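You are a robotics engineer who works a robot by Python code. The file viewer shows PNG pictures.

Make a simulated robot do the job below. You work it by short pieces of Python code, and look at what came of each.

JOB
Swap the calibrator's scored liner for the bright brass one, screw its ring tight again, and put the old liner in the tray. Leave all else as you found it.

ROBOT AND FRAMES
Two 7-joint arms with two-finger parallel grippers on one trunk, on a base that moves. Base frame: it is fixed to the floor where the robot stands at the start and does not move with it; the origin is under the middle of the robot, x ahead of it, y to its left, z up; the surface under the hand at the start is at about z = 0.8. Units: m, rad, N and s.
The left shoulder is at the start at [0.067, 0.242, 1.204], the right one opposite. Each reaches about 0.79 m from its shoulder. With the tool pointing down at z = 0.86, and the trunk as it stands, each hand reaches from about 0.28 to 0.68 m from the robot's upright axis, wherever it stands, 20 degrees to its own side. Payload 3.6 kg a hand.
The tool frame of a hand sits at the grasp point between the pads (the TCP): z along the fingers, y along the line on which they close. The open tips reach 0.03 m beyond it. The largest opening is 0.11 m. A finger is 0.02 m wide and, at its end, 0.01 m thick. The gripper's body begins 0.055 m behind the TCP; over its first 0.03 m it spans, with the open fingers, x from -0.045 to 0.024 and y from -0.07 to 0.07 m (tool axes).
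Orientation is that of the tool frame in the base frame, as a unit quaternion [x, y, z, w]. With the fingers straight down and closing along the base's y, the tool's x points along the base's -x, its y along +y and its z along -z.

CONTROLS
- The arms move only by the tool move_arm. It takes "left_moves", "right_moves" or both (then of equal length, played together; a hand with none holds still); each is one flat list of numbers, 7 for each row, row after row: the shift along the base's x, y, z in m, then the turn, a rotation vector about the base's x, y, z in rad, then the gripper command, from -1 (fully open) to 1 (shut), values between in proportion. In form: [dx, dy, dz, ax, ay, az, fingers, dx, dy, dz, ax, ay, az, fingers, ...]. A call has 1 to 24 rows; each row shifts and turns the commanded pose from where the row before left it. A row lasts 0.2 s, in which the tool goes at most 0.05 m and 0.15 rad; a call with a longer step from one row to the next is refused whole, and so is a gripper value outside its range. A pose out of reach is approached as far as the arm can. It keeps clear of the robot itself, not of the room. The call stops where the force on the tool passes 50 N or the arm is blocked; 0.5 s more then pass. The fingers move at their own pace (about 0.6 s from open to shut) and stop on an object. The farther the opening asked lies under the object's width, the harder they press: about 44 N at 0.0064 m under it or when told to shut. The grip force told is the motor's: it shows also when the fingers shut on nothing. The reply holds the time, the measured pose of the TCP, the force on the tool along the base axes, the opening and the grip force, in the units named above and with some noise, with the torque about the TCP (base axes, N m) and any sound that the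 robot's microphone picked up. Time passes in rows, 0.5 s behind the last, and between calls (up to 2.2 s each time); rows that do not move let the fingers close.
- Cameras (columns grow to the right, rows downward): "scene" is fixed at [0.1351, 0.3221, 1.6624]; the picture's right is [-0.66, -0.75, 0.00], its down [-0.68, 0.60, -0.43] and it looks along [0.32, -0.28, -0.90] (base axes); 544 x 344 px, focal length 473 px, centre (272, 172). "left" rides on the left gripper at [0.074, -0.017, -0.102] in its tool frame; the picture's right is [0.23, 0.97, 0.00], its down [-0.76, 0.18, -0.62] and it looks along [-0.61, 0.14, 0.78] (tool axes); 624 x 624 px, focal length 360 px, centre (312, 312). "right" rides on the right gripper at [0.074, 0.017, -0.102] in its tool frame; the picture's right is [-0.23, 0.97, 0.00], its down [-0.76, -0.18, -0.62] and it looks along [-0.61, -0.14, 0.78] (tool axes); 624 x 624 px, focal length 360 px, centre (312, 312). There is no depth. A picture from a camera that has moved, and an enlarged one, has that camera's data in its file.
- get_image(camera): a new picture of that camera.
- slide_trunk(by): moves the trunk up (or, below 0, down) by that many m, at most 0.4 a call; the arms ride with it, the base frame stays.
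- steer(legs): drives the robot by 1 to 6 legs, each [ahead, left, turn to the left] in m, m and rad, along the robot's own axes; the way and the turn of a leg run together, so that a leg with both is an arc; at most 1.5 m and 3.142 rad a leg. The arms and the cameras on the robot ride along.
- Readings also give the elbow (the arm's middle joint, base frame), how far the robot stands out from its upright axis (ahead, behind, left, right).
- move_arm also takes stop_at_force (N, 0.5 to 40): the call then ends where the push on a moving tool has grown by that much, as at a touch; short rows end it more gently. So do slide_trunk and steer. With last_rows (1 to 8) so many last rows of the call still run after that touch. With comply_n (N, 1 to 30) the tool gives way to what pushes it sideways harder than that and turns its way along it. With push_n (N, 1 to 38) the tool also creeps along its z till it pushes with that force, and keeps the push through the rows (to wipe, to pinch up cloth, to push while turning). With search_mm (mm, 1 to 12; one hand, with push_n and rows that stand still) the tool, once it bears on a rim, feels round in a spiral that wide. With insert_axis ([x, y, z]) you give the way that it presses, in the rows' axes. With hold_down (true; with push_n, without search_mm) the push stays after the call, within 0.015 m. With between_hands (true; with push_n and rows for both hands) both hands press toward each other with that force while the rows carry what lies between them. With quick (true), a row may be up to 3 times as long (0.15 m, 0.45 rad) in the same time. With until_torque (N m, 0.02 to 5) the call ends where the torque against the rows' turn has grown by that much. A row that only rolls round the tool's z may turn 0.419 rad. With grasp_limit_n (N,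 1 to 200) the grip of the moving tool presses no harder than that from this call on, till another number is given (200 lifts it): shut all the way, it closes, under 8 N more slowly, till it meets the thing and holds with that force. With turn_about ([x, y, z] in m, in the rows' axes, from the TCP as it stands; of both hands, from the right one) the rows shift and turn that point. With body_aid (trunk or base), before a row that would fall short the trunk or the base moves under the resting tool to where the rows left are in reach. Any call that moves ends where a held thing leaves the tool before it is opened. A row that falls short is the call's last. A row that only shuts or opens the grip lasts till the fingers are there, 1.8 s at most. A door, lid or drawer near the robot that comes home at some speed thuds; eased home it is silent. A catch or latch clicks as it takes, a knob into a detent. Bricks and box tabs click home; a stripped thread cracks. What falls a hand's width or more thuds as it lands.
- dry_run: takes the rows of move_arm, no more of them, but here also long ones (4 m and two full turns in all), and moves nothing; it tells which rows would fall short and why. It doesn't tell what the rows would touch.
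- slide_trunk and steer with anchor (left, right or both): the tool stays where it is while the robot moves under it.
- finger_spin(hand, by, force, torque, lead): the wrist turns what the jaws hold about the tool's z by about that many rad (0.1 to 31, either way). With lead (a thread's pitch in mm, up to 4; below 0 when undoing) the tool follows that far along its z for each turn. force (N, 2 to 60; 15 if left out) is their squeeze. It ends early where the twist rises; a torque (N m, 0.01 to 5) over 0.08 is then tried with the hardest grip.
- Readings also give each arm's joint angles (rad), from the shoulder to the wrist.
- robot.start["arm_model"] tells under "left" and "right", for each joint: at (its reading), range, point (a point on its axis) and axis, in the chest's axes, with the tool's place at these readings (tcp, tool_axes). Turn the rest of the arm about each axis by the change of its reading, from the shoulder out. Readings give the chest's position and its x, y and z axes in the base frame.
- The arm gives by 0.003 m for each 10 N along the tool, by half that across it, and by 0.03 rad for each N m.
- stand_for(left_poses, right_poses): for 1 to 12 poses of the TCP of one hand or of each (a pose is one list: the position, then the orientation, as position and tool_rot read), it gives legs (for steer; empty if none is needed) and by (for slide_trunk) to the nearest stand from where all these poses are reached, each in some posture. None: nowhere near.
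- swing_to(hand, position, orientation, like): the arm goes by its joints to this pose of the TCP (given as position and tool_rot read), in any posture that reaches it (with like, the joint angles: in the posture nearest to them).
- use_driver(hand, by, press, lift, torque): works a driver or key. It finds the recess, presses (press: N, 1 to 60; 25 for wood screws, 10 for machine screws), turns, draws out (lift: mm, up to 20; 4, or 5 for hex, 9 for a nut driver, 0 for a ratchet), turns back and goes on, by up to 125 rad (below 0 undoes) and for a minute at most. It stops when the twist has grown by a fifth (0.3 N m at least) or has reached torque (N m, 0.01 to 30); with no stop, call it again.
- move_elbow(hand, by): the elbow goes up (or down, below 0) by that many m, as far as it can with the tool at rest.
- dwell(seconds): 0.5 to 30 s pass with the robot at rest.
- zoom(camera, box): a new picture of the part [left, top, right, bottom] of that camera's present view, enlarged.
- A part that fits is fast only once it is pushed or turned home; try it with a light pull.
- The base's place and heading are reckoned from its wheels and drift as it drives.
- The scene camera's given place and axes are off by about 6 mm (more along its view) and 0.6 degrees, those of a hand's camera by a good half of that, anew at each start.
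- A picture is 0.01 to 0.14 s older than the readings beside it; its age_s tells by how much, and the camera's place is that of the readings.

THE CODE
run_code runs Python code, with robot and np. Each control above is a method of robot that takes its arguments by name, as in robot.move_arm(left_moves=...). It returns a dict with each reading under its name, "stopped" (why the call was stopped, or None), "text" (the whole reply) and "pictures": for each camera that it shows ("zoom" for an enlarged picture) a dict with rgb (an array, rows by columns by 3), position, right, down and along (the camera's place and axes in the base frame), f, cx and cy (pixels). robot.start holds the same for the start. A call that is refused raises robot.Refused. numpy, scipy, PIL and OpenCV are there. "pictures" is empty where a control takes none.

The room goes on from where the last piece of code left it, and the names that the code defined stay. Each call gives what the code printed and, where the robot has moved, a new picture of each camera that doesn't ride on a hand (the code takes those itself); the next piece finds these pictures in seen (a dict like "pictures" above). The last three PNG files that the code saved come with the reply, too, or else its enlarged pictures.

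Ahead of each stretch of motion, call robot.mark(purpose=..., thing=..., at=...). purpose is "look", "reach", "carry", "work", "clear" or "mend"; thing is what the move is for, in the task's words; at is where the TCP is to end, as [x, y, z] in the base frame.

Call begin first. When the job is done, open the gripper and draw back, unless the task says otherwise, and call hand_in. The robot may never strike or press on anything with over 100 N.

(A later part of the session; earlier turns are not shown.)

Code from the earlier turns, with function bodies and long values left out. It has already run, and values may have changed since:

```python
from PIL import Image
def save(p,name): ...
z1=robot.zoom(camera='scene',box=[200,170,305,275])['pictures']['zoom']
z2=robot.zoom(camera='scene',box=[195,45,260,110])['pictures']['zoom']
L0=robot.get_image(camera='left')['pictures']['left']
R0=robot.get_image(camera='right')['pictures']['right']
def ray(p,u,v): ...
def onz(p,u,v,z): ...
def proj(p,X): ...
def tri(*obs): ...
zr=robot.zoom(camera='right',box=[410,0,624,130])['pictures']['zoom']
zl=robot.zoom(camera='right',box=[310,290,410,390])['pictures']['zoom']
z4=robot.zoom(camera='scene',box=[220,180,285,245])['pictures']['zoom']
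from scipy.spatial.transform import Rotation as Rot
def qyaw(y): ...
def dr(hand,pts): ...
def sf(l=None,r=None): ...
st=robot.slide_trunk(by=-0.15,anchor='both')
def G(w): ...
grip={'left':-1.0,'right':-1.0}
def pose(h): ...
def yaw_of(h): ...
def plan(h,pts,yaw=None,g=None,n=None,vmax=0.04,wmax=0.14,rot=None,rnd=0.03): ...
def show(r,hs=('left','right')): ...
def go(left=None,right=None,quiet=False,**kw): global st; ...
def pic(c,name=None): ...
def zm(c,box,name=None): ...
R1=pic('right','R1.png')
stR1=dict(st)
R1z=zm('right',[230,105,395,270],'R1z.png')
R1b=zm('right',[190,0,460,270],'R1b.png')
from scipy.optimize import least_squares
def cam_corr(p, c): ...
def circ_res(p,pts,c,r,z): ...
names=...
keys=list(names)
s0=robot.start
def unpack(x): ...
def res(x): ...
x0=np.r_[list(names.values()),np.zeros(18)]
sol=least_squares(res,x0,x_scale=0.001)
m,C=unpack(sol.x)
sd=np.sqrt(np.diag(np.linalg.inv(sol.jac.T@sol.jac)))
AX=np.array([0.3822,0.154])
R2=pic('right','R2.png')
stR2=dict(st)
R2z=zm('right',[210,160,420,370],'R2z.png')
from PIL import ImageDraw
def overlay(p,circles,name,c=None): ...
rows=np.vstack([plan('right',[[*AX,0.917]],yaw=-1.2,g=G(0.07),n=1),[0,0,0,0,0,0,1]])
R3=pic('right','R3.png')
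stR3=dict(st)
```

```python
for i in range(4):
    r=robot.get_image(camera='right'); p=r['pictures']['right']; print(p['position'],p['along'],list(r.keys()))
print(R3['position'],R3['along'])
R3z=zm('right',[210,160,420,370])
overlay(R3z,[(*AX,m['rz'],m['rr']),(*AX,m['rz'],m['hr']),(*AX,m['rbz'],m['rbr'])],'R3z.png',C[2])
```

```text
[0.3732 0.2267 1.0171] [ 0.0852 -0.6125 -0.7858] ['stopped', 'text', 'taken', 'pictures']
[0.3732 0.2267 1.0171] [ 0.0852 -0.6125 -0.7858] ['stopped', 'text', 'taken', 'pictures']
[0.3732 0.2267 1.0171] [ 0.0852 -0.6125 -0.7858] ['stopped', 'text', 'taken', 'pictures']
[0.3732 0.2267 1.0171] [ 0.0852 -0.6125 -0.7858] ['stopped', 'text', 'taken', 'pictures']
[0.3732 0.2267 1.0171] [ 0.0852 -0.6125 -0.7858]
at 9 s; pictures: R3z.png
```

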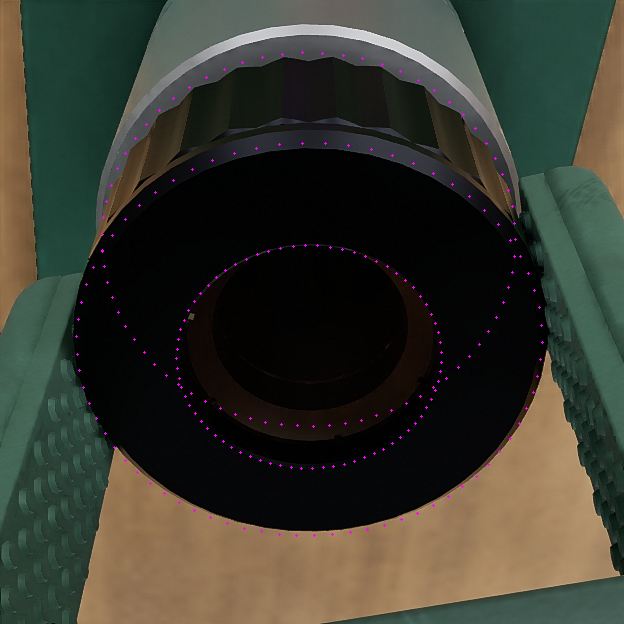

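```python
CAM={'right':(np.array([0.074,0.017,-0.102]),np.array([[-0.2282,0.9736,0],[-0.762,-0.1786,-0.6225],[-0.6061,-0.1421,0.7826]]).T),
     'left':(np.array([0.074,-0.017,-0.102]),np.array([[0.2282,0.9736,0],[-0.762,0.1786,-0.6225],[-0.6061,0.1421,0.7826]]).T)}
def tcp_from(p,h):
    off,M=CAM[h]; Rm=np.stack([p['right'],p['down'],p['along']],1)@np.linalg.inv(M)
    Q=Rot.from_matrix(Rm); return np.array(p['position'])-Q.apply(off),Q
for p,s in ((R0,s0),(R1,stR1),(R2,stR2),(R3,stR3)):
    T,Q=tcp_from(p,'right'); print(T,s['right_position'],'z',Q.apply([0,0,1]),Rot.from_quat(s['right_tool_rot']).apply([0,0,1]),'ring in tool',Q.inv().apply(np.r_[AX,0.897]-T))
T,Q=tcp_from(L0,'left'); print(T,s0['left_position'])
```

```text
[ 0.4394 -0.0143  1.0415] [0.4399, -0.0169, 1.0411] z [-0.0003 -0.0001 -1.    ] [ 0.    -0.002 -1.   ] ring in tool [0.0571 0.1683 0.1445]
[0.3853 0.149  0.9733] [0.384, 0.1499, 0.9738] z [-0.0017  0.0027 -1.    ] [-0.0033  0.0023 -1.    ] ring in tool [ 0.0055 -0.0011  0.0763]
[0.3839 0.1535 0.9191] [0.383, 0.1547, 0.9202] z [ 0.0035 -0.0062 -1.    ] [ 0.0043 -0.0078 -1.    ] ring in tool [ 0.0012 -0.0015  0.0221]
[0.3839 0.1521 0.9147] [0.3841, 0.1523, 0.9155] z [-0.0028  0.0048 -1.    ] [-0.0038  0.005  -1.    ] ring in tool [ 0.0023 -0.0009  0.0177]
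[0.393  0.4158 1.0079] [0.3929, 0.4151, 1.0079]
at 9 s; pictures: none, as the robot has not moved
```

```python
def tpose(h): return tcp_from(robot.get_image(camera=h)['pictures'][h],h)
pose=tpose
robot.mark(purpose='work',thing="calibrator's ring",at=[*AX,0.925])
go(right=[[0,0,0,0,0,0,G(0.066)],[-0.001,0.0018,0.0005,0,0,0,G(0.066)]],grasp_limit_n=200,quiet=True)
T,Q=tpose('right'); print(T,Q.apply([0,0,1]),Q.inv().apply(np.r_[AX,0.897]-T)); Tgrip0=T
st=robot.finger_spin(hand='right',by=-3.1,force=30,torque=2.5,lead=-2.5); show(st,['right'])
T,Q=tpose('right'); print(T,Q.apply([0,0,1]),yaw_of('right'))
R4=pic('right','R4.png'); R4z=zm('right',[210,160,420,370],'R4z.png'); S4z=zm('scene',[185,140,315,270],'S4z.png')
```

```text
[0.3823 0.1536 0.9181] [-0.001   0.0047 -1.    ] [ 0.0003 -0.      0.0211]
t 20.8 stopped None
   right_position: [0.3827, 0.1549, 0.9189]
   right_tool_rot: [0.091, 0.996, -0.002, -0.003]
   right_wrist_force: [-1.0, -0.1, -1.0]
   right_mean force: [-0.65, -0.37, -1.52]
   right_torque: [-0.01, 0.02, -0.01]
   right_grip_width: 0.0741
   right_grasp_force: 0.1
   right_joint angles: [2.005, -0.262, -1.67, 1.473, -1.899, 1.737, -1.78]
   right_elbow: [0.3987, -0.1321, 1.1421]
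   chest position: [0.0875, 0.0007, 1.0948]
   fingers rolled: -3.107
   strokes: 3
[0.3829 0.1551 0.9207] [-0.0055 -0.0017 -1.    ] -0.18155289356627782
at 21 s; pictures: scene, R4.png, R4z.png, S4z.png
```

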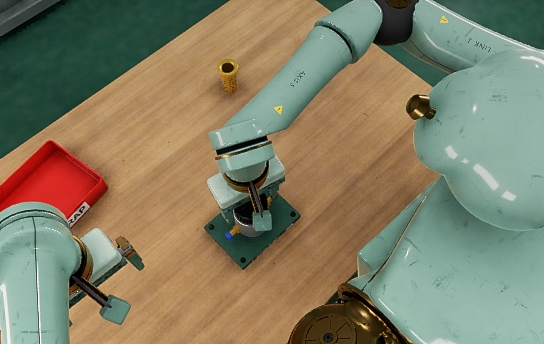

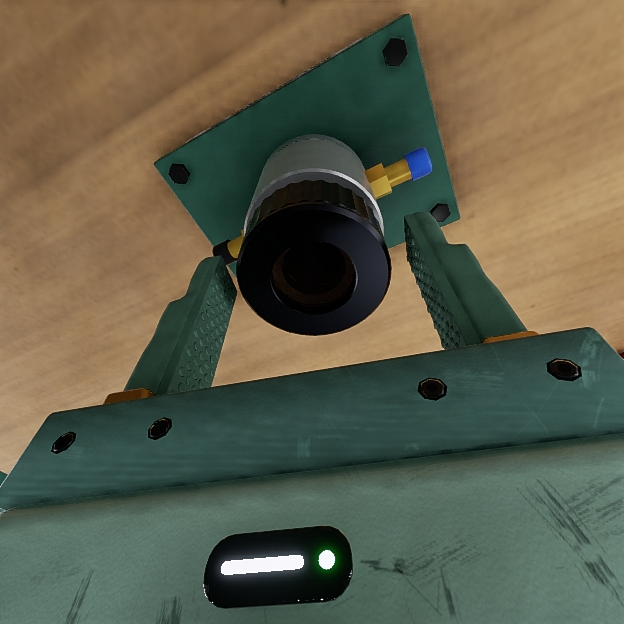

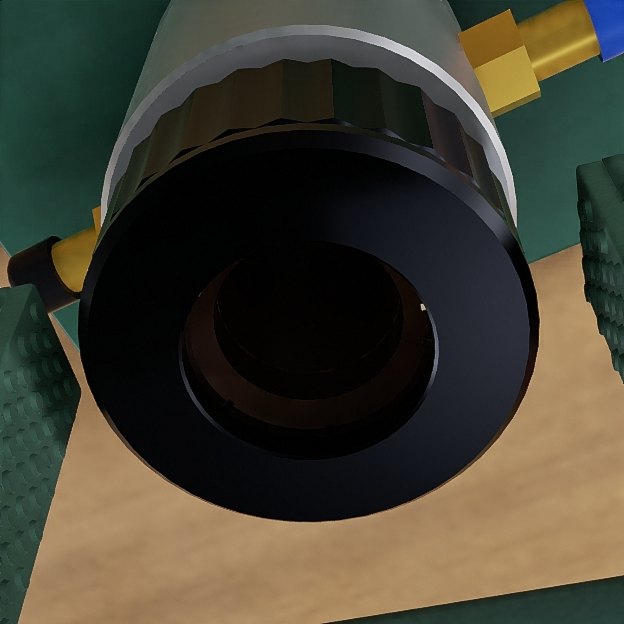

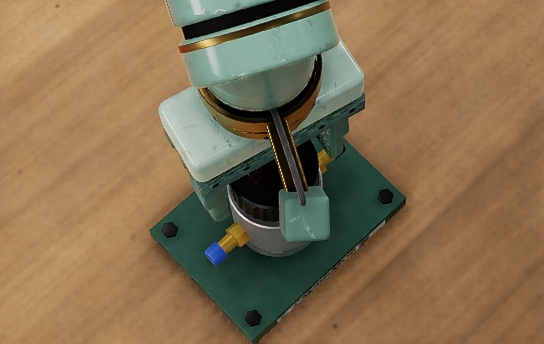

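```python
def fitcirc(p,pts,r,c=None,x0=None):
    q=cam_corr(p,c) if c is not None else p
    s=least_squares(lambda x:circ_res(q,pts,x[:2],r,x[2]),x0 if x0 is not None else [*AX,0.907],x_scale=0.001); return s.x,np.round(s.fun,1)
import cv2
def silhouette(p,c0,angs,r0,r1,thr=45):
    g=cv2.GaussianBlur(p['rgb'].astype(np.float32).max(2),(0,0),0.8); out=[]
    from scipy.ndimage import map_coordinates
    for a in np.radians(angs):
        rr=np.arange(r0,r1,0.25); u=c0[0]+rr*np.cos(a); v=c0[1]+rr*np.sin(a)
        val=map_coordinates(g,[v,u],order=1); i=np.argmax(np.gradient(val)); out.append((u[i],v[i]))
    return out
for p in (R2z,R4z):
    pts=silhouette(p,(310,320),list(range(0,161,16)),185,250)
    print(fitcirc(p,pts,0.0298,C[2]))
print(fitcirc(R2z,[(308,145),(308,518),(81,318),(537,318)],m['rr'],C[2]))
print(fitcirc(R4z,[(308,148),(308,521),(81,322),(537,322)],m['rr'],C[2]))
print('gap px: R2 55-31, R4 61-35')
```

```text
(array([0.3824, 0.154 , 0.9054]), array([-0.2,  0.1,  0.9, -1.6, -0.1,  0.3,  1. ,  0.8, -0.5, -2.1,  1.3]))
(array([0.3819, 0.1539, 0.9072]), array([-0.2, -0.4,  0.5,  0.7, -0.5,  0.1,  0.2, -0.1, -1.3,  0.8,  0.1]))
(array([0.3825, 0.154 , 0.9076]), array([-3.4, -3.9,  3. ,  3. ]))
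(array([0.382 , 0.1539, 0.9092]), array([-3.9, -4.5,  3.5,  3.5]))
gap px: R2 55-31, R4 61-35
at 21 s; pictures: none, as the robot has not moved
```

```python
robot.mark(purpose='work',thing="calibrator's ring",at=[*AX,0.93])
st=robot.finger_spin(hand='right',by=-20,force=25,torque=2.0,lead=-3); show(st,['right'])
T,Q=tpose('right'); print(T,Q.apply([0,0,1]),yaw_of('right'))
R5=pic('right','R5.png'); R5z=zm('right',[210,160,420,370],'R5z.png'); S5z=zm('scene',[185,140,315,270],'S5z.png')
```

```text
t 58.9 stopped it has come off its thread and is still held
   right_position: [0.3813, 0.1533, 0.9333]
   right_tool_rot: [-0.343, 0.939, -0.006, 0.0]
   right_wrist_force: [-0.5, -0.1, -0.4]
   right_torque: [0.05, -0.01, 0.02]
   right_grip_width: 0.0588
   right_grasp_force: 22.0
   right_joint angles: [2.215, -0.293, -1.813, 1.473, -1.59, 1.529, -2.634]
   right_elbow: [0.3764, -0.1239, 1.1949]
   chest position: [0.0875, 0.0006, 1.0948]
   fingers rolled: -16.581
   strokes: 6
   stopped: it has come off its thread and is still held
[0.3819 0.1548 0.9329] [ 0.0052 -0.0114 -0.9999] 0.6997531587663309
at 59 s; pictures: scene, R5.png, R5z.png, S5z.png
```

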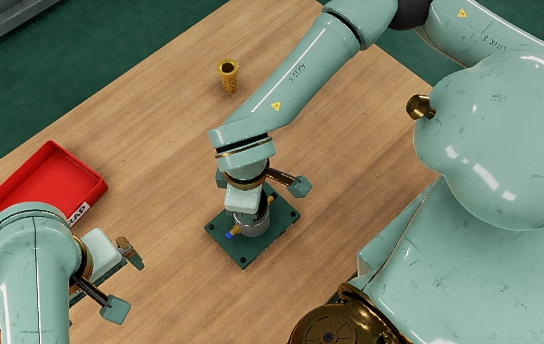

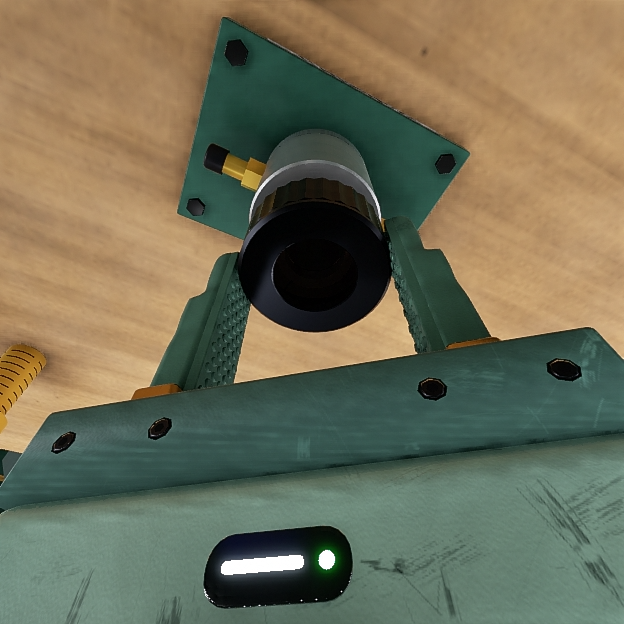

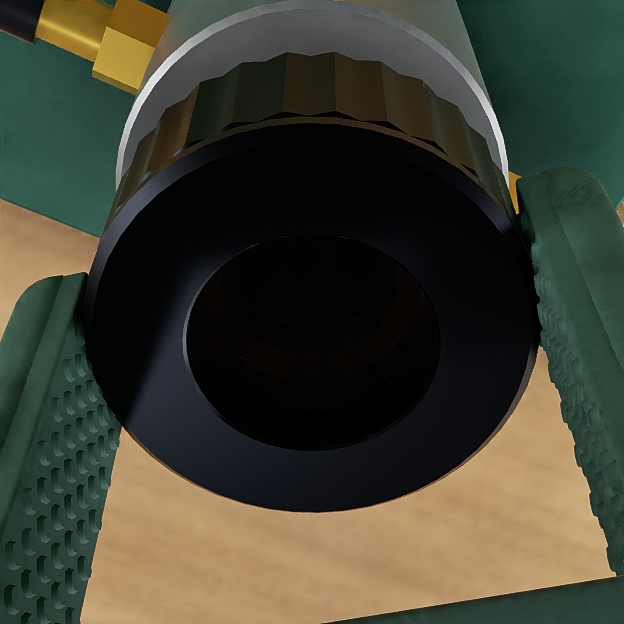

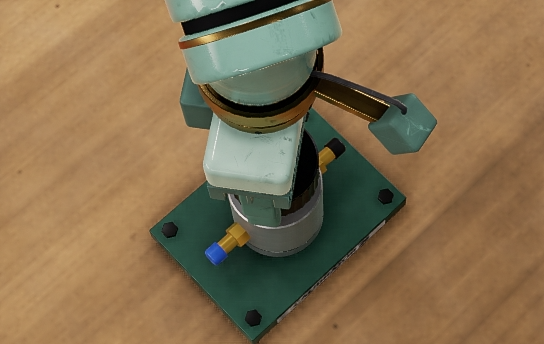

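```python
T5,Q5=tpose('right')
PARK=[0.40,-0.16,0.99]
d=robot.dry_run(right_moves=[0,0,0.045,0,0,0,1, PARK[0]-T5[0],PARK[1]-T5[1],PARK[2]-T5[2]-0.045,0,0,-1.3,1],
                left_moves=[0,0,0,0,0,0,-1, AX[0]-0.393,AX[1]-0.4155,-0.035,0,0,0,-1])['text']; print(d)
assert d.startswith('every')
robot.mark(purpose='carry',thing="calibrator's ring",at=PARK)
grip['right']=1.0
go(right=plan('right',[T5+[0,0,0.04]],vmax=0.012),stop_at_force=8,grasp_limit_n=25)
R6=pic('right','R6.png'); R6z=zm('right',[210,100,420,310],'R6z.png'); S6z=zm('scene',[205,160,295,250],'S6z.png')
```

```text
every row is in reach
t 61.0 stopped None
   right_position: [0.3827, 0.1537, 0.9727]
   right_tool_rot: [-0.343, 0.939, -0.006, 0.0]
   right_wrist_force: [0.2, -0.2, 0.2]
   right_torque: [0.04, -0.03, -0.05]
   right_grip_width: 0.0588
   right_grasp_force: 22.3
   right_joint angles: [2.288, -0.278, -1.763, 1.449, -1.55, 1.604, -2.698]
   right_elbow: [0.3713, -0.1274, 1.2193]
   right joints allow a turn about the tool's z of: [5.76, -0.175]
   chest position: [0.0876, 0.0007, 1.0948]
at 61 s; pictures: scene, R6.png, R6z.png, S6z.png
```

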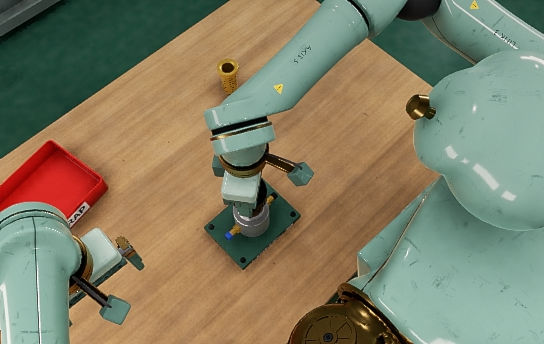

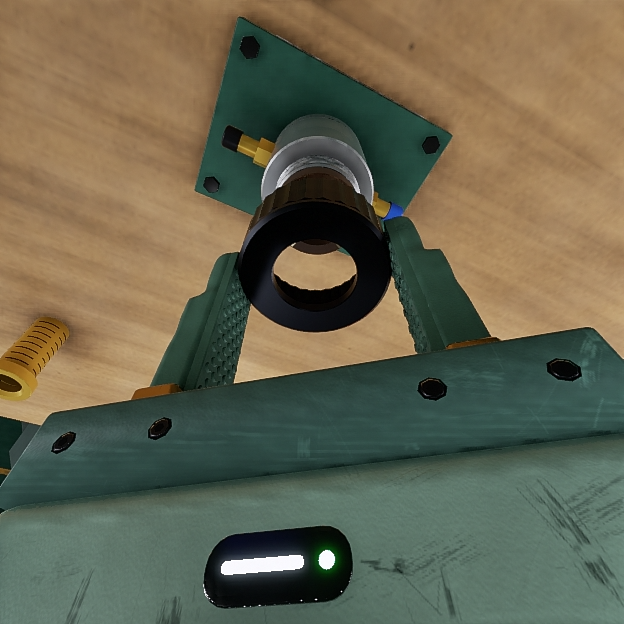

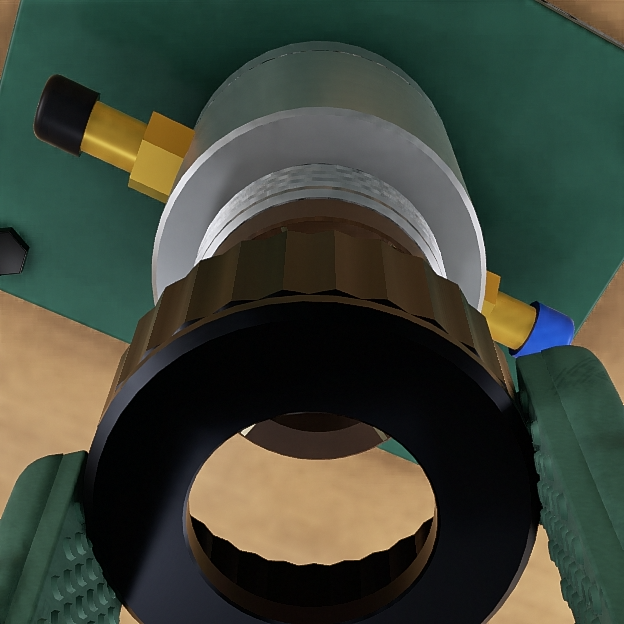

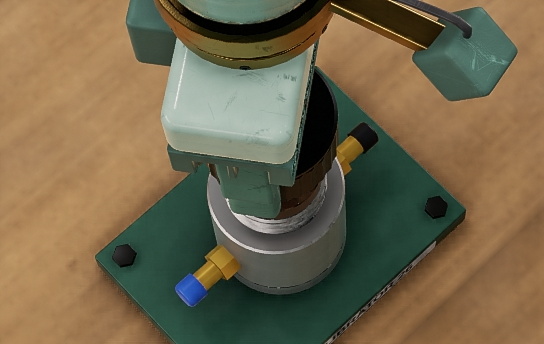

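```python
R6l=zm('right',[0,300,110,410],'R6l.png')
robot.mark(purpose='reach',thing="scored liner",at=[*AX,0.925])
a=plan('right',[PARK],yaw=-0.6,n=12); b=plan('left',[[*AX,0.975]],yaw=0.0,g=G(0.07),n=12)
print(np.abs(a).max(0),np.abs(b).max(0))
go(left=b,right=a)
stL1=dict(st); TL1=tpose('left')
L1=pic('left','L1.png'); L1z=zm('left',[225,105,390,270],'L1z.png'); L1b=zm('left',[130,0,490,360]); S7z=zm('scene',[205,160,295,250],'S7z.png')
```

```text
[0.0015 0.0294 0.0018 0.0013 0.0002 0.1215 1.    ] [0.001  0.0245 0.0031 0.0001 0.     0.     0.2727]
t 63.9 stopped None
   left_position: [0.3831, 0.1531, 0.9735]
   left_tool_rot: [0.0, 1.0, 0.001, 0.0]
   left_wrist_force: [-0.3, -0.9, 0.3]
   left_torque: [0.04, -0.03, -0.03]
   left_grip_width: 0.0701
   left_grasp_force: 0.0
   left_joint angles: [1.813, 0.75, -1.279, 2.304, 2.567, -2.238, 2.377]
   left_elbow: [0.3533, 0.4346, 1.1]
   right_position: [0.3986, -0.1616, 0.9908]
   right_tool_rot: [0.297, 0.955, 0.002, -0.001]
   right_wrist_force: [0.1, 0.2, -1.1]
   right_torque: [0.0, -0.02, 0.0]
   right_grip_width: 0.0588
   right_grasp_force: 22.0
   right_joint angles: [2.447, 0.752, -1.936, 2.239, -1.649, 1.637, -1.672]
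   right_elbow: [0.3115, -0.4387, 1.2239]
   left joints allow a turn about the tool's z of: [5.76, -1.571]
   right joints allow a turn about the tool's z of: [4.712, -1.222]
   chest position: [0.0876, 0.0004, 1.0946]
at 64 s; pictures: scene, L1.png, L1z.png, S7z.png
```

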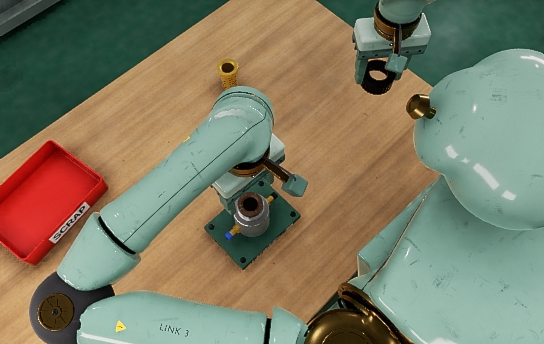

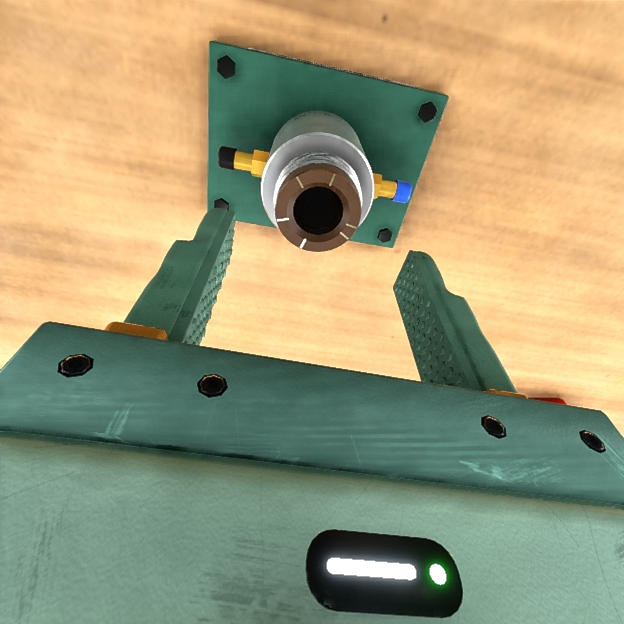

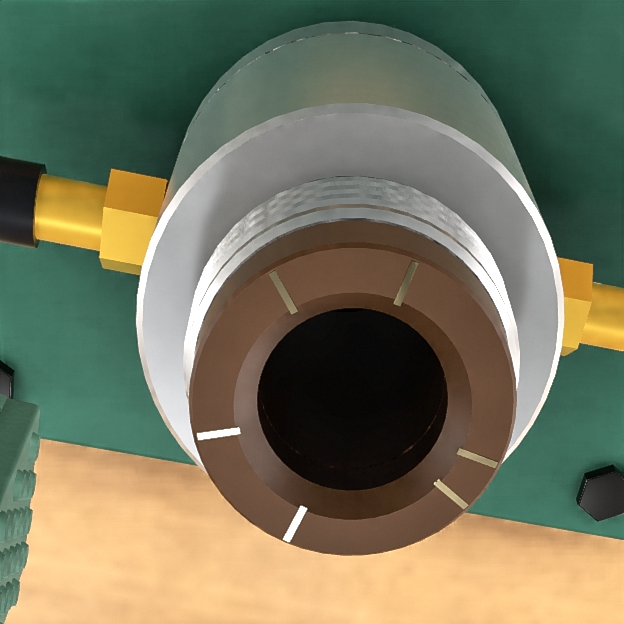

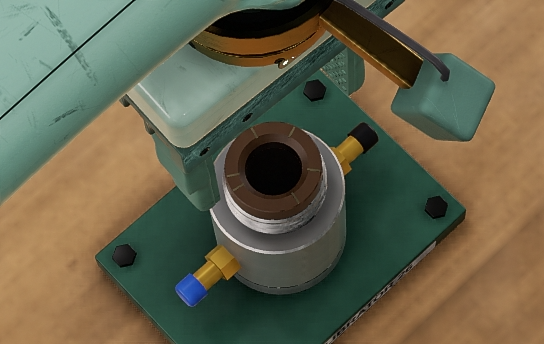

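```python
L1c=zm('left',[190,25,460,295],'L1c.png')
L1f=zm('left',[185,185,289,289],'L1f.png')
L1g=zm('left',[355,215,459,319],'L1g.png')
S7t=zm('scene',[0,125,150,275]); 
```

```text
at 64 s; pictures: L1c.png, L1f.png, L1g.png
```

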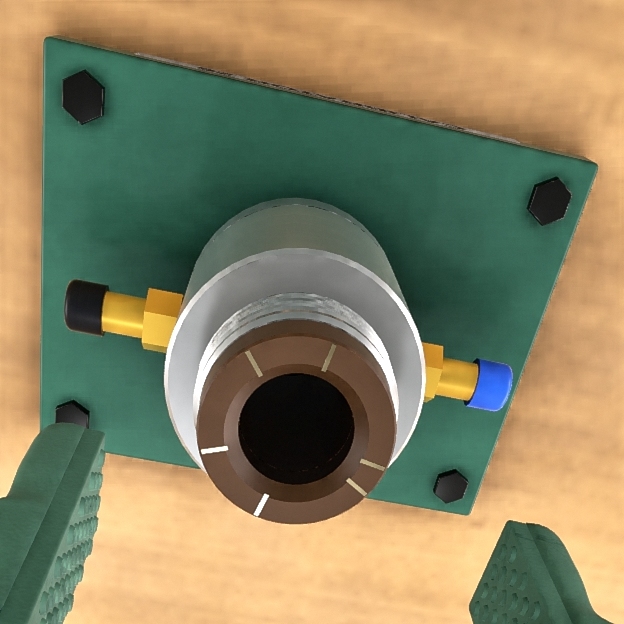

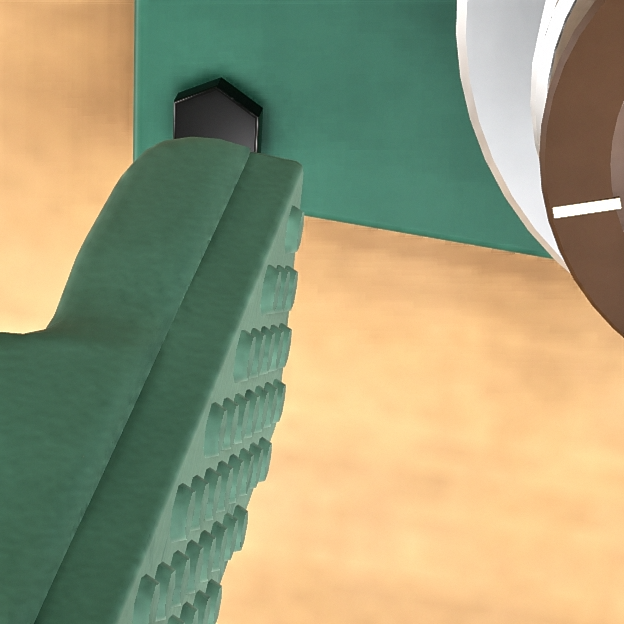

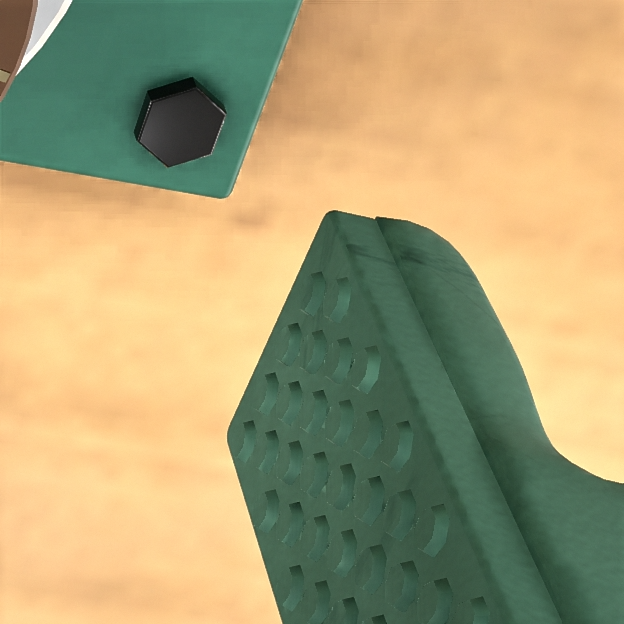

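```python
def Pm(m,a,b,z): return np.r_[m['cx'],m['cy'],0]+Rot.from_euler('z',m['yaw']).apply([a,b,z])
SG=dict(a=(1,-1),b=(1,1),c=(-1,-1),d=(-1,1))
def bolt_px(p,c,k):
    X=Pm(m,SG[k][0]*m['ba'],SG[k][1]*m['bb'],m['bz']-0.002); q=cam_corr(p,c); uv=proj(q,X)
    r=p['f']*0.0085/((X-q['position'])@q['along'])
    im=p['rgb'].astype(float); yy,xx=np.mgrid[:im.shape[0],:im.shape[1]]
    d=np.hypot(xx+.5-uv[0],yy+.5-uv[1]); gr=im[...,1]-im[...,0]
    ref=np.median(gr[(d>0.85*r)&(d<r)])
    w=(gr<0.4*ref)&(d<r)&(im[...,0]<90)
    return (xx[w].mean()+.5,yy[w].mean()+.5)
views=[(z1,0,'abcd'),(S7z,0,'abc'),(R0,2,'a'),(R1,2,'bcd'),(R2,2,'bd'),(R3,2,'bd'),(R4,2,'cd'),(R5,2,'acd'),(R6,2,'acd'),(L0,1,'b'),(L1c,1,'bcd')]
BO=[(p,ci,k,bolt_px(p,C[ci],k)) for p,ci,ks in views for k in ks]
names2=dict(cx=.3822,cy=.154,yaw=.045,ba=.044,bb=.064,bz=.814,pa=.055,pb=.075,pz=.812,fw=.0093,fz=.029,lz=.903,lr=.021,lbz=.895,nr=.023,nbz=.88,br=.032)
k2=list(names2)
def res2(x):
    m=dict(zip(k2,x[:len(k2)]));C=x[len(k2):].reshape(3,6); c=np.array([m['cx'],m['cy']]); o=[]
    def pt(p,X,uv,s): o.extend((proj(p,X)-uv)/s)
    S=lambda p:cam_corr(p,C[0]); L=lambda p:cam_corr(p,C[1]); R=lambda p:cam_corr(p,C[2])
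    for p,ci,k,uv in BO: pt(cam_corr(p,C[ci]),Pm(m,SG[k][0]*m['ba'],SG[k][1]*m['bb'],m['bz']),uv,max(0.6,p['f']/700) if ci else 0.8)
    K=lambda k:Pm(m,SG[k][0]*m['pa'],SG[k][1]*m['pb'],m['pz'])
    for k,uv in dict(d=(90,23),b=(524,77),c=(108,567),a=(412,593)).items(): pt(R(R1b),K(k),uv,2)
    for k,uv in dict(c=(45,39),d=(597,165),b=(469,514)).items(): pt(L(L1c),K(k),uv,2)
    pt(R(zr),K('a'),(56,328),3); pt(L(L0),K('b'),(72,143.5),1.2)
    def fing(p0,p,w,h,obs,s):
        T,Q=tcp_from(p0,h)
        for (sx,sy),uv in obs.items(): pt(p,T+Q.apply([sx*m['fw'],sy*w/2,m['fz']]),uv,s)
    fing(R1,R(R1),0.09,'right',{(1,1):(424.5,212),(-1,1):(426,255),(1,-1):(204,261),(-1,-1):(221,293)},1.5)
    fing(R0,R(R0),0.11,'right',{(1,1):(451,207),(-1,1):(451,249),(1,-1):(183,265),(-1,-1):(201,299)},1.5)
    fing(L0,L(L0),0.11,'left',{(1,-1):(181,200),(-1,-1):(182,245),(1,1):(454,261),(-1,1):(435,296)},1.5)
    fing(L1,L(L1f),0.07,'left',{(1,-1):(301,163)},6)
    fing(L1,L(L1g),0.07,'left',{(1,1):(329,211),(-1,1):(227,437)},6)
    o.extend(circ_res(L(L1z),[(355,244),(352,555),(190,400),(516,400)],c,m['lr'],m['lz'])/2.5)
    o.extend(circ_res(S(S7z),[(224,167),(322,167),(273,122),(273,211)],c,m['lr'],m['lz'])/1.5)
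    o.extend(circ_res(R(R6z),[(315,459)],c,m['lr'],m['lz'])/2.5)
    o.extend(circ_res(L(L1z),[(355,220)],c,m['lr'],m['lbz'])/2.5)
    o.extend(circ_res(R(R6z),[(320,197)],c,m['lr'],m['lbz'])/2.5)
    o.extend(circ_res(S(S7z),[(275,220)],c,m['lr'],m['lbz'])/1.5)
    o.extend(circ_res(L(L1z),[(355,176)],c,m['nr'],m['nbz'])/2.5)
    o.extend(circ_res(R(R6z),[(320,164)],c,m['nr'],m['nbz'])/2.5)
    o.extend(circ_res(L(L1z),[(355,111),(143,315),(559,315)],c,m['br'],m['nbz'])/2.5)
    o.extend(circ_res(R(R6z),[(320,114),(157,255),(482,255)],c,m['br'],m['nbz'])/2.5)
    o.extend(C[0]/np.r_[[.005]*3,[.008]*3]);o.extend(C[1]/np.r_[[.003]*3,[.005]*3]);o.extend(C[2]/np.r_[[.003]*3,[.005]*3])
    o.append((m['fz']-0.0295)/0.003)
    return np.array(o)
sol2=least_squares(res2,np.r_[list(names2.values()),C.ravel()],x_scale=0.001,loss='soft_l1')
m2=dict(zip(k2,sol2.x)); C2=sol2.x[len(k2):].reshape(3,6); cov=np.linalg.inv(sol2.jac.T@sol2.jac); sd=np.sqrt(np.diag(cov))
for k,s in zip(k2,sd): print(k,round(m2[k],4),round(s,4))
e=np.zeros(len(sol2.x)); e[k2.index('fz')]=1; e[k2.index('lbz')]=1
print('TCP z with tips at flange bottom',e@sol2.x,np.sqrt(e@cov@e))
print(C2); print(sol2.cost,len(sol2.fun)); print(np.round(sol2.fun,1))
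save(S7t,'S7t.png'); print({k:v for k,v in S7t.items() if k!='rgb'})
```

```text
cx 0.3827 0.0001
cy 0.154 0.0001
yaw 0.0408 0.0019
ba 0.0437 0.0001
bb 0.0635 0.0001
bz 0.8165 0.0021
pa 0.0541 0.0002
pb 0.0741 0.0002
pz 0.8128 0.0022
fw 0.0094 0.0002
fz 0.0288 0.0021
lz 0.9032 0.0022
lr 0.0215 0.0002
lbz 0.8928 0.0024
nr 0.0226 0.0004
nbz 0.8766 0.0025
br 0.0308 0.0002
TCP z with tips at flange bottom 0.9215750757992948 0.001243360950477853
[[ 0.0012  0.0029  0.0068 -0.0021 -0.002   0.0019]
 [-0.0023  0.0028  0.0031  0.0043 -0.0097 -0.0016]
 [-0.001   0.0017 -0.0014  0.0049 -0.0016  0.0007]]
29.30897117493765 141
[-0.2 -0.1  0.2 -0.1 -0.2  0.2  0.1  0.1 -0.2 -0.2  0.2 -0.1 -0.2  0.2
  0.1 -0.5  0.3  0.3 -0.7  0.7  0.   0.2 -0.4 -0.3 -0.2 -0.9  0.9 -2.2
 -1.  -3.  -0.3  0.3 -1.9  1.3  0.   0.2  0.2  1.1 -1.4  0.4  0.3 -0.2
  1.  -0.7  0.4  0.2  0.1 -1.5  0.4  0.4  0.4  0.4 -0.3 -0.4  0.2 -0.1
  0.2  0.2  0.4  0.1 -0.4  0.4  0.5 -0.2  0.1 -0.4  0.1 -0.  -0.2 -0.3
 -0.2  0.1 -0.5  0.8 -0.2 -0.1  1.8 -0.7  1.7  1.4 -0.4  0.3 -0.5  0.7
  1.2 -0.3  1.3  0.1  1.1  0.7  0.2  0.2  1.1 -0.6  0.7  0.1  1.4  0.5
  0.3  0.1  0.5 -0.2 -0.   0.  -2.1  2.4  0.9  0.2 -0.1 -0.5 -0.2 -0.3
  0.2  0.2  0.2 -0.2  0.3 -2.   1.2 -0.4  0.2 -0.1  0.2  0.6  1.4 -0.3
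 -0.3  0.2 -0.8  0.9  1.   0.9 -1.9 -0.3 -0.3  0.6 -0.5  1.  -0.3  0.1
 -0.2]
{'position': array([0.1351, 0.3221, 1.6624]), 'right': array([-0.6608, -0.7506,  0.    ]), 'down': array([-0.6777,  0.5966, -0.4298]), 'along': array([ 0.3226, -0.284 , -0.9029]), 'f': 1083.8, 'cx': 623.8, 'cy': 107.8, 'age_s': 0.035}
at 64 s; pictures: S7t.png
```

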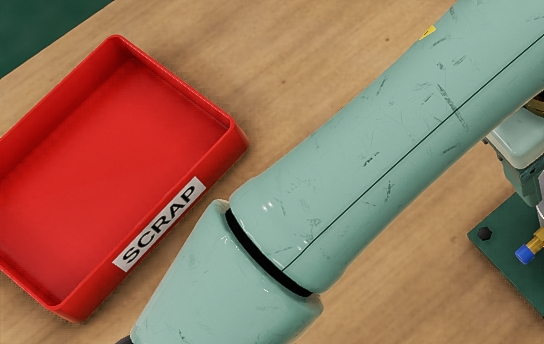

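```python
AX=np.array([0.3826,0.154]); C=C2
Sx=cam_corr(S7t,C[0])
print('tray rim',[onz(Sx,u,v,0.835) for u,v in((117,34),(237,120),(53,312))],'foot',[onz(Sx,u,v,0.80) for u,v in((250,144),(80,326))], 'floor',[onz(Sx,u,v,0.803) for u,v in((136,57),)])
robot.mark(purpose='reach',thing="scored liner",at=[*AX,0.9235])
go(left=plan('left',[[*AX,0.9235]],yaw=0,g=G(0.058),vmax=0.02))
T,Q=tpose('left'); print(T,Q.apply([0,0,1]),Q.inv().apply(np.r_[AX,m2['lbz']]-T))
L2=pic('left','L2.png'); L2z=zm('left',[220,170,410,360])
overlay(L2z,[(*AX,m2['lz'],m2['lr']),(*AX,m2['lbz'],m2['lr'])],'L2z.png',C[1])
```

```text
tray rim [array([0.771 , 0.3479, 0.835 ]), array([0.6323, 0.3148, 0.835 ]), array([0.5878, 0.51  , 0.835 ])] foot [array([0.6268, 0.3186, 0.8   ]), array([0.5826, 0.5075, 0.8   ])] floor [array([0.764 , 0.3483, 0.803 ])]
t 65.7 stopped None
   left_position: [0.3844, 0.1506, 0.923]
   left_tool_rot: [0.0, 1.0, 0.0, 0.0]
   left_wrist_force: [0.2, 0.2, -0.3]
   left_torque: [0.02, 0.0, -0.01]
   left_grip_width: 0.058
   left_grasp_force: 0.1
   left_joint angles: [1.641, 0.745, -1.288, 2.325, 2.381, -2.224, 2.354]
   left_elbow: [0.3544, 0.4318, 1.0548]
   left joints allow a turn about the tool's z of: [5.76, -1.571]
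   chest position: [0.0875, 0.0003, 1.0949]
[0.3843 0.1523 0.9237] [-0.0017 -0.0002 -1.    ] [0.0017 0.0017 0.0309]
at 66 s; pictures: scene, L2.png, L2z.png
```

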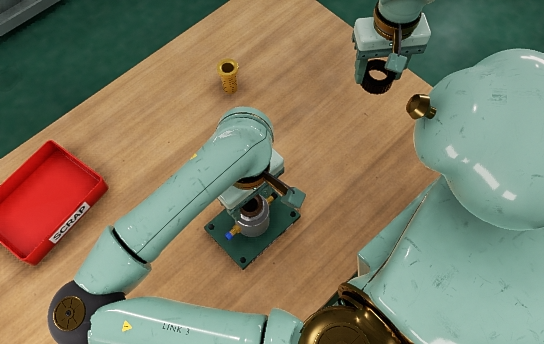

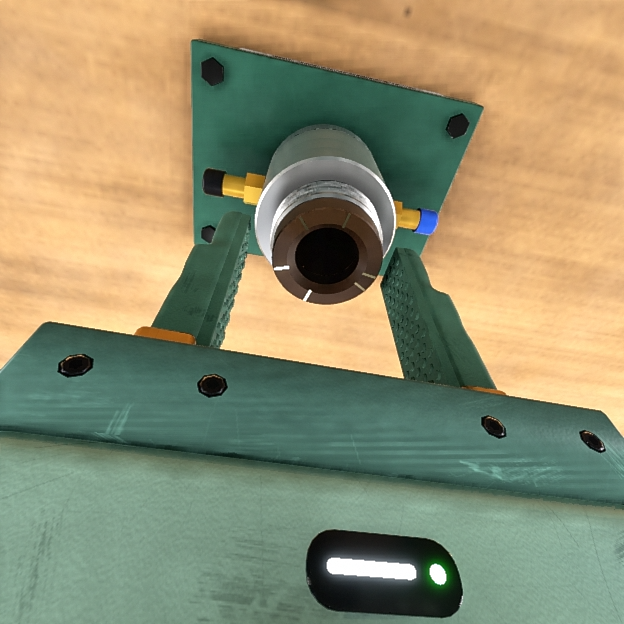

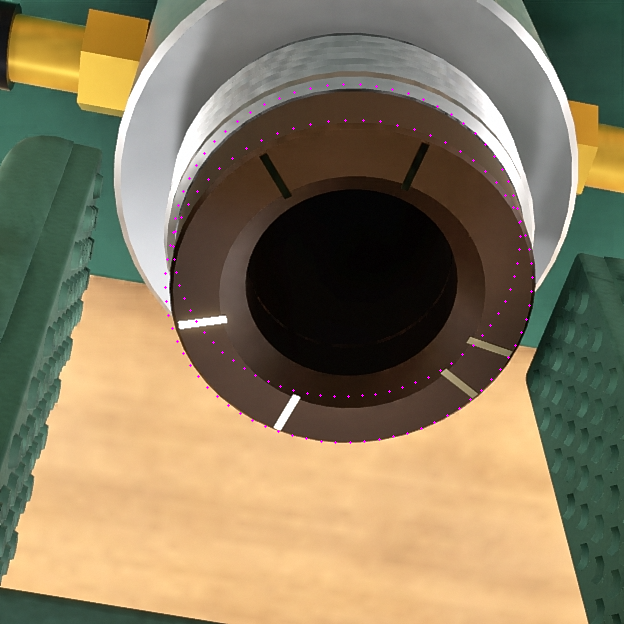

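```python
go(left=[[-0.0013,0.0018,0,0,0,0,G(0.052)],[0,0,0,0,0,0,1]],grasp_limit_n=20)
T,Q=tpose('left'); TL3=(T,Q); print(T,Q.apply([0,0,1]),Q.inv().apply(np.r_[AX,m2['lbz']]-T))
L3=pic('left','L3.png'); L3z=zm('left',[220,170,410,360],'L3z.png'); S8z=zm('scene',[215,170,285,240],'S8z.png')
```

```text
t 67.0 stopped None
   left_position: [0.3835, 0.1533, 0.9227]
   left_tool_rot: [-0.001, 1.0, 0.0, -0.001]
   left_wrist_force: [0.3, 0.3, 0.6]
   left_torque: [0.01, -0.01, -0.01]
   left_grip_width: 0.0433
   left_grasp_force: 17.5
   left_joint angles: [1.642, 0.754, -1.288, 2.327, 2.382, -2.222, 2.349]
   left_elbow: [0.3523, 0.4376, 1.0531]
   left joints allow a turn about the tool's z of: [5.76, -1.571]
   chest position: [0.0876, 0.0004, 1.0949]
[0.384  0.1563 0.9243] [-0.0012  0.0001 -1.    ] [ 0.0013 -0.0023  0.0315]
at 67 s; pictures: scene, L3.png, L3z.png, S8z.png
```

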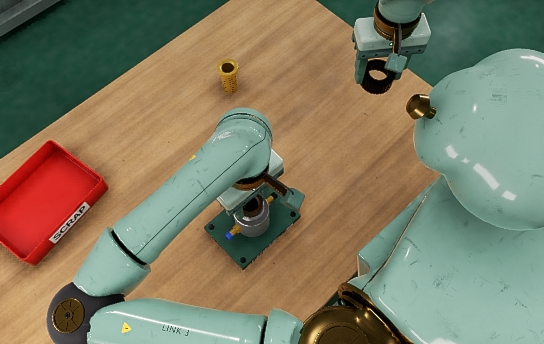

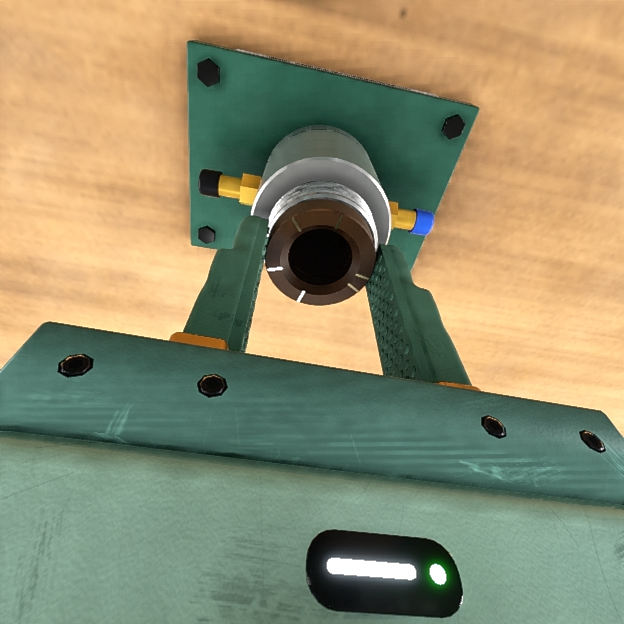

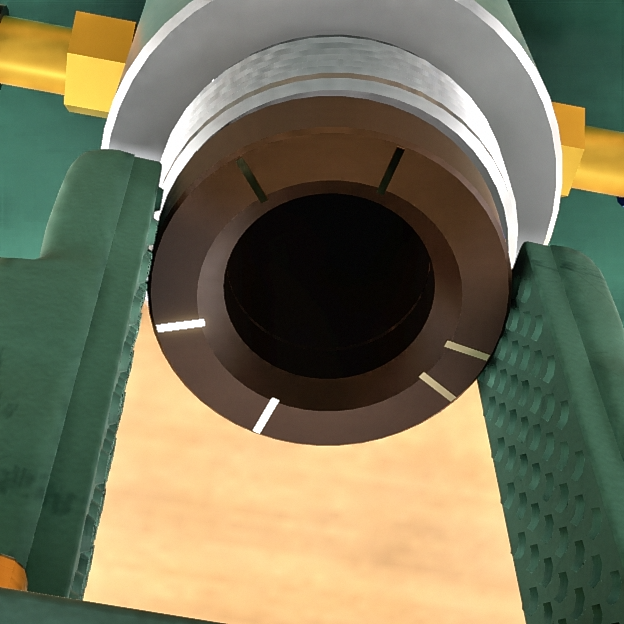

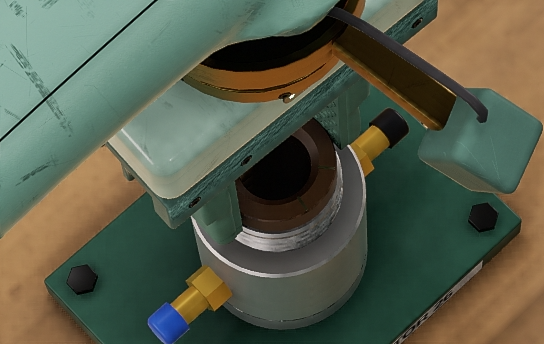

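```python
stL3=dict(st)
def fk(s,h):
    M=robot.start['arm_model'][h]; dq=np.array(s[h+'_joint angles'])-np.array(M['at'])
    p=np.array(M['tcp']); A=np.array(M['tool_axes']).T
    for i in range(6,-1,-1):
        Ri=Rot.from_rotvec(np.array(M['axis'][i])/np.linalg.norm(M['axis'][i])*dq[i]); o=np.array(M['point'][i])
        p=o+Ri.apply(p-o); A=Ri.as_matrix()@A
    Ca=np.array(s['chest axes']).T
    return np.array(s['chest position'])+Ca@p, (Ca@A)[:,2]
for s,h in ((stR1,'right'),(stR2,'right'),(stR3,'right'),(stL1,'left'),(stL3,'left')): print(h,fk(s,h),s[h+'_position'])
TRAY=[0.665,0.42]
robot.mark(purpose='carry',thing="scored liner",at=[*TRAY,0.895])
go(left=[[0,0,d,0,0,0,1] for d in (0.005,0.01,0.015,0.02,0.02,0.015)],stop_at_force=10)
stL4=dict(st); print(fk(st,'left'))
L4=pic('left','L4.png'); L4z=zm('left',[220,120,410,310],'L4z.png'); S9z=zm('scene',[205,160,295,250],'S9z.png')
```

```text
right (array([0.3847, 0.1498, 0.9746]), array([-0.0013,  0.0027, -1.    ])) [0.384, 0.1499, 0.9738]
right (array([0.3822, 0.1543, 0.9208]), array([ 0.0046, -0.0052, -1.    ])) [0.383, 0.1547, 0.9202]
right (array([0.3815, 0.1536, 0.9174]), array([-0.0025,  0.0064, -1.    ])) [0.3841, 0.1523, 0.9155]
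left (array([0.3811, 0.1539, 0.9746]), array([-0.0012,  0.0002, -1.    ])) [0.3831, 0.1531, 0.9735]
left (array([0.3833, 0.1538, 0.9248]), array([-0.0022,  0.0007, -0.9999])) [0.3835, 0.1533, 0.9227]
t 70.9 stopped None
   left_position: [0.3838, 0.154, 1.0081]
   left_tool_rot: [-0.001, 1.0, 0.0, -0.001]
   left_wrist_force: [0.5, 0.4, -1.8]
   left_torque: [-0.01, -0.01, -0.01]
   left_grip_width: 0.0433
   left_grasp_force: 17.7
   left_joint angles: [1.934, 0.744, -1.279, 2.257, 2.695, -2.258, 2.377]
   left_elbow: [0.3516, 0.435, 1.1271]
   left joints allow a turn about the tool's z of: [5.585, -1.571]
   chest position: [0.0886, 0.0002, 1.0943]
(array([0.3832, 0.1542, 1.0106]), array([-0.0025,  0.0004, -1.    ]))
at 71 s; pictures: scene, L4.png, L4z.png, S9z.png
```

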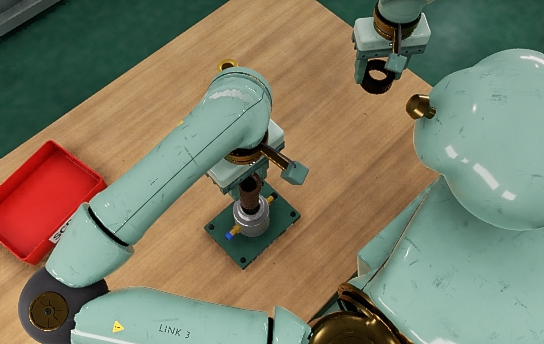

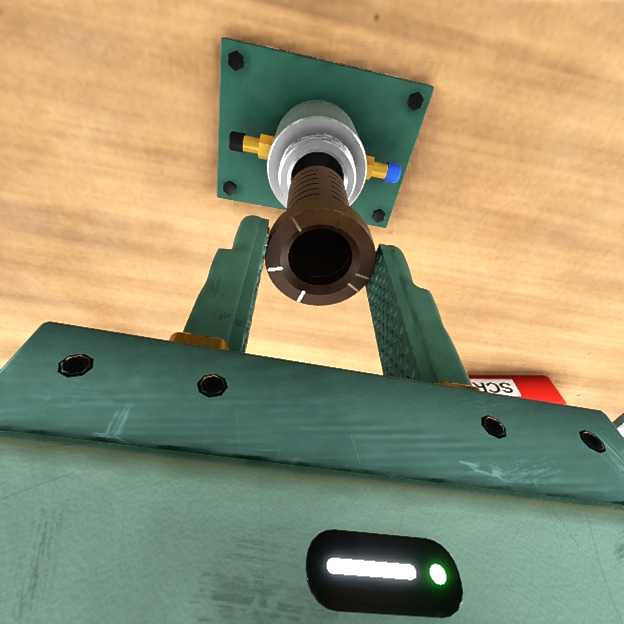

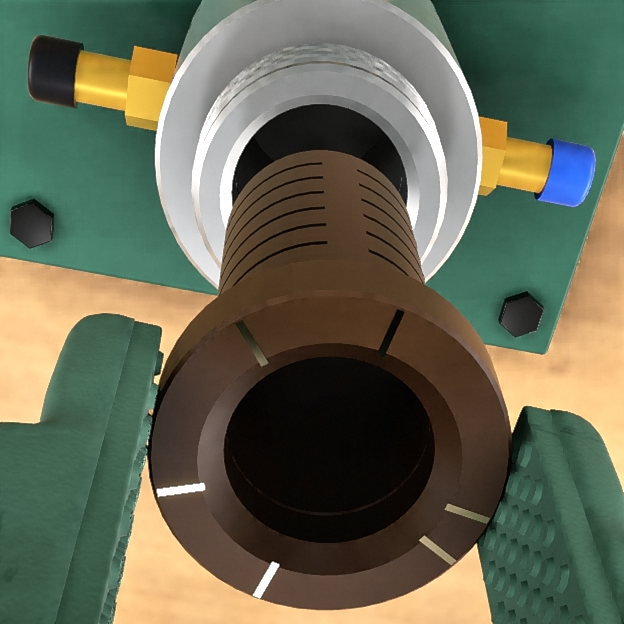

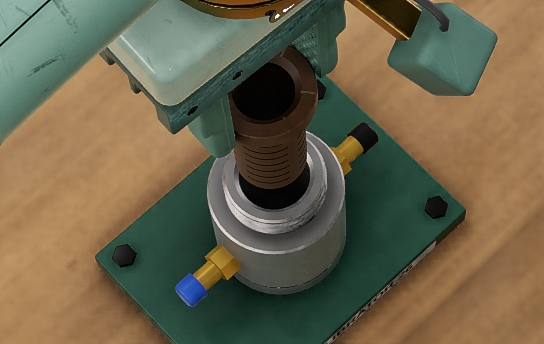

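```python
q=cam_corr(L4z,C[1])
top=fitcirc(L4z,[(332,292),(330,609),(150,452),(511,455)],m2['lr'],C[1],[*AX,0.988]); print('top',top)
for r in (0.015,0.0155,0.016):
    print(r,least_squares(lambda x:circ_res(q,[(322,150)],top[0][:2],r,x[0]),[0.92]).x, least_squares(lambda x:circ_res(cam_corr(S9z,C[0]),[(272,189)],AX,r,x[0]),[0.92]).x)
print('bore r',least_squares(lambda x:circ_res(q,[(320,104),(233,190),(408,190)],x[:2],x[2],0.890),[*AX,0.016]).x,
 'mouth r',least_squares(lambda x:circ_res(q,[(320,97),(222,190),(418,190)],x[:2],x[2],0.893),[*AX,0.016]).x)
print('brass scene',fitcirc(z2,[(216,116),(329,116),(272,71),(272,162)],m2['lr'],C[0],[0.65,-0.01,0.87]),[onz(cam_corr(z2,C[0]),272.5,116.5,z) for z in (0.865,0.87,0.875)])
print('brass R0',fitcirc(zl,[(322,362),(195,450),(449,430),(235,392),(410,385)],m2['lr'],C[2],[0.65,-0.01,0.87]))
print(tri((cam_corr(z2,C[0]),272.5,116.5),(cam_corr(R0,C[2]),361.6,360),(cam_corr(R6,C[2]),9,382)))
save(R6l,'R6l.png')
Lp=np.array(st['left_position'])
print(dr('left',[[*TRAY,0.965,0],[*TRAY,0.89,0],[*TRAY,0.95,0],[0.65,-0.01,0.95,0],[0.65,-0.01,0.885,0],[0.65,-0.01,0.93,0],[0.45,0.11,1.0,0],[*AX,1.0,0]]))
```

```text
top (array([0.3833, 0.1558, 0.9885]), array([ 0.1,  0.2, -0.1, -0.2]))
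0.015 [0.9141] [0.9143]
0.0155 [0.9158] [0.9156]
0.016 [0.9175] [0.9169]
bore r [0.3838 0.1552 0.0162] mouth r [0.3836 0.1551 0.018 ]
brass scene (array([ 0.6453, -0.0072,  0.8836]), array([ 0.1,  0.1, -0.1, -0.1])) [array([ 0.6574, -0.0149,  0.865 ]), array([ 0.6541, -0.0128,  0.87  ]), array([ 0.6508, -0.0107,  0.875 ])]
brass R0 (array([ 0.6471, -0.0114,  0.8806]), array([ 1.5, -0.4,  1. ,  0.2, -2. ]))
(array([ 0.6543, -0.0112,  0.8696]), [0.0016651124512005097, 0.00012028683816927022, 0.0016282029666847507])
every row is in reach
at 71 s; pictures: scene, R6l.png
```

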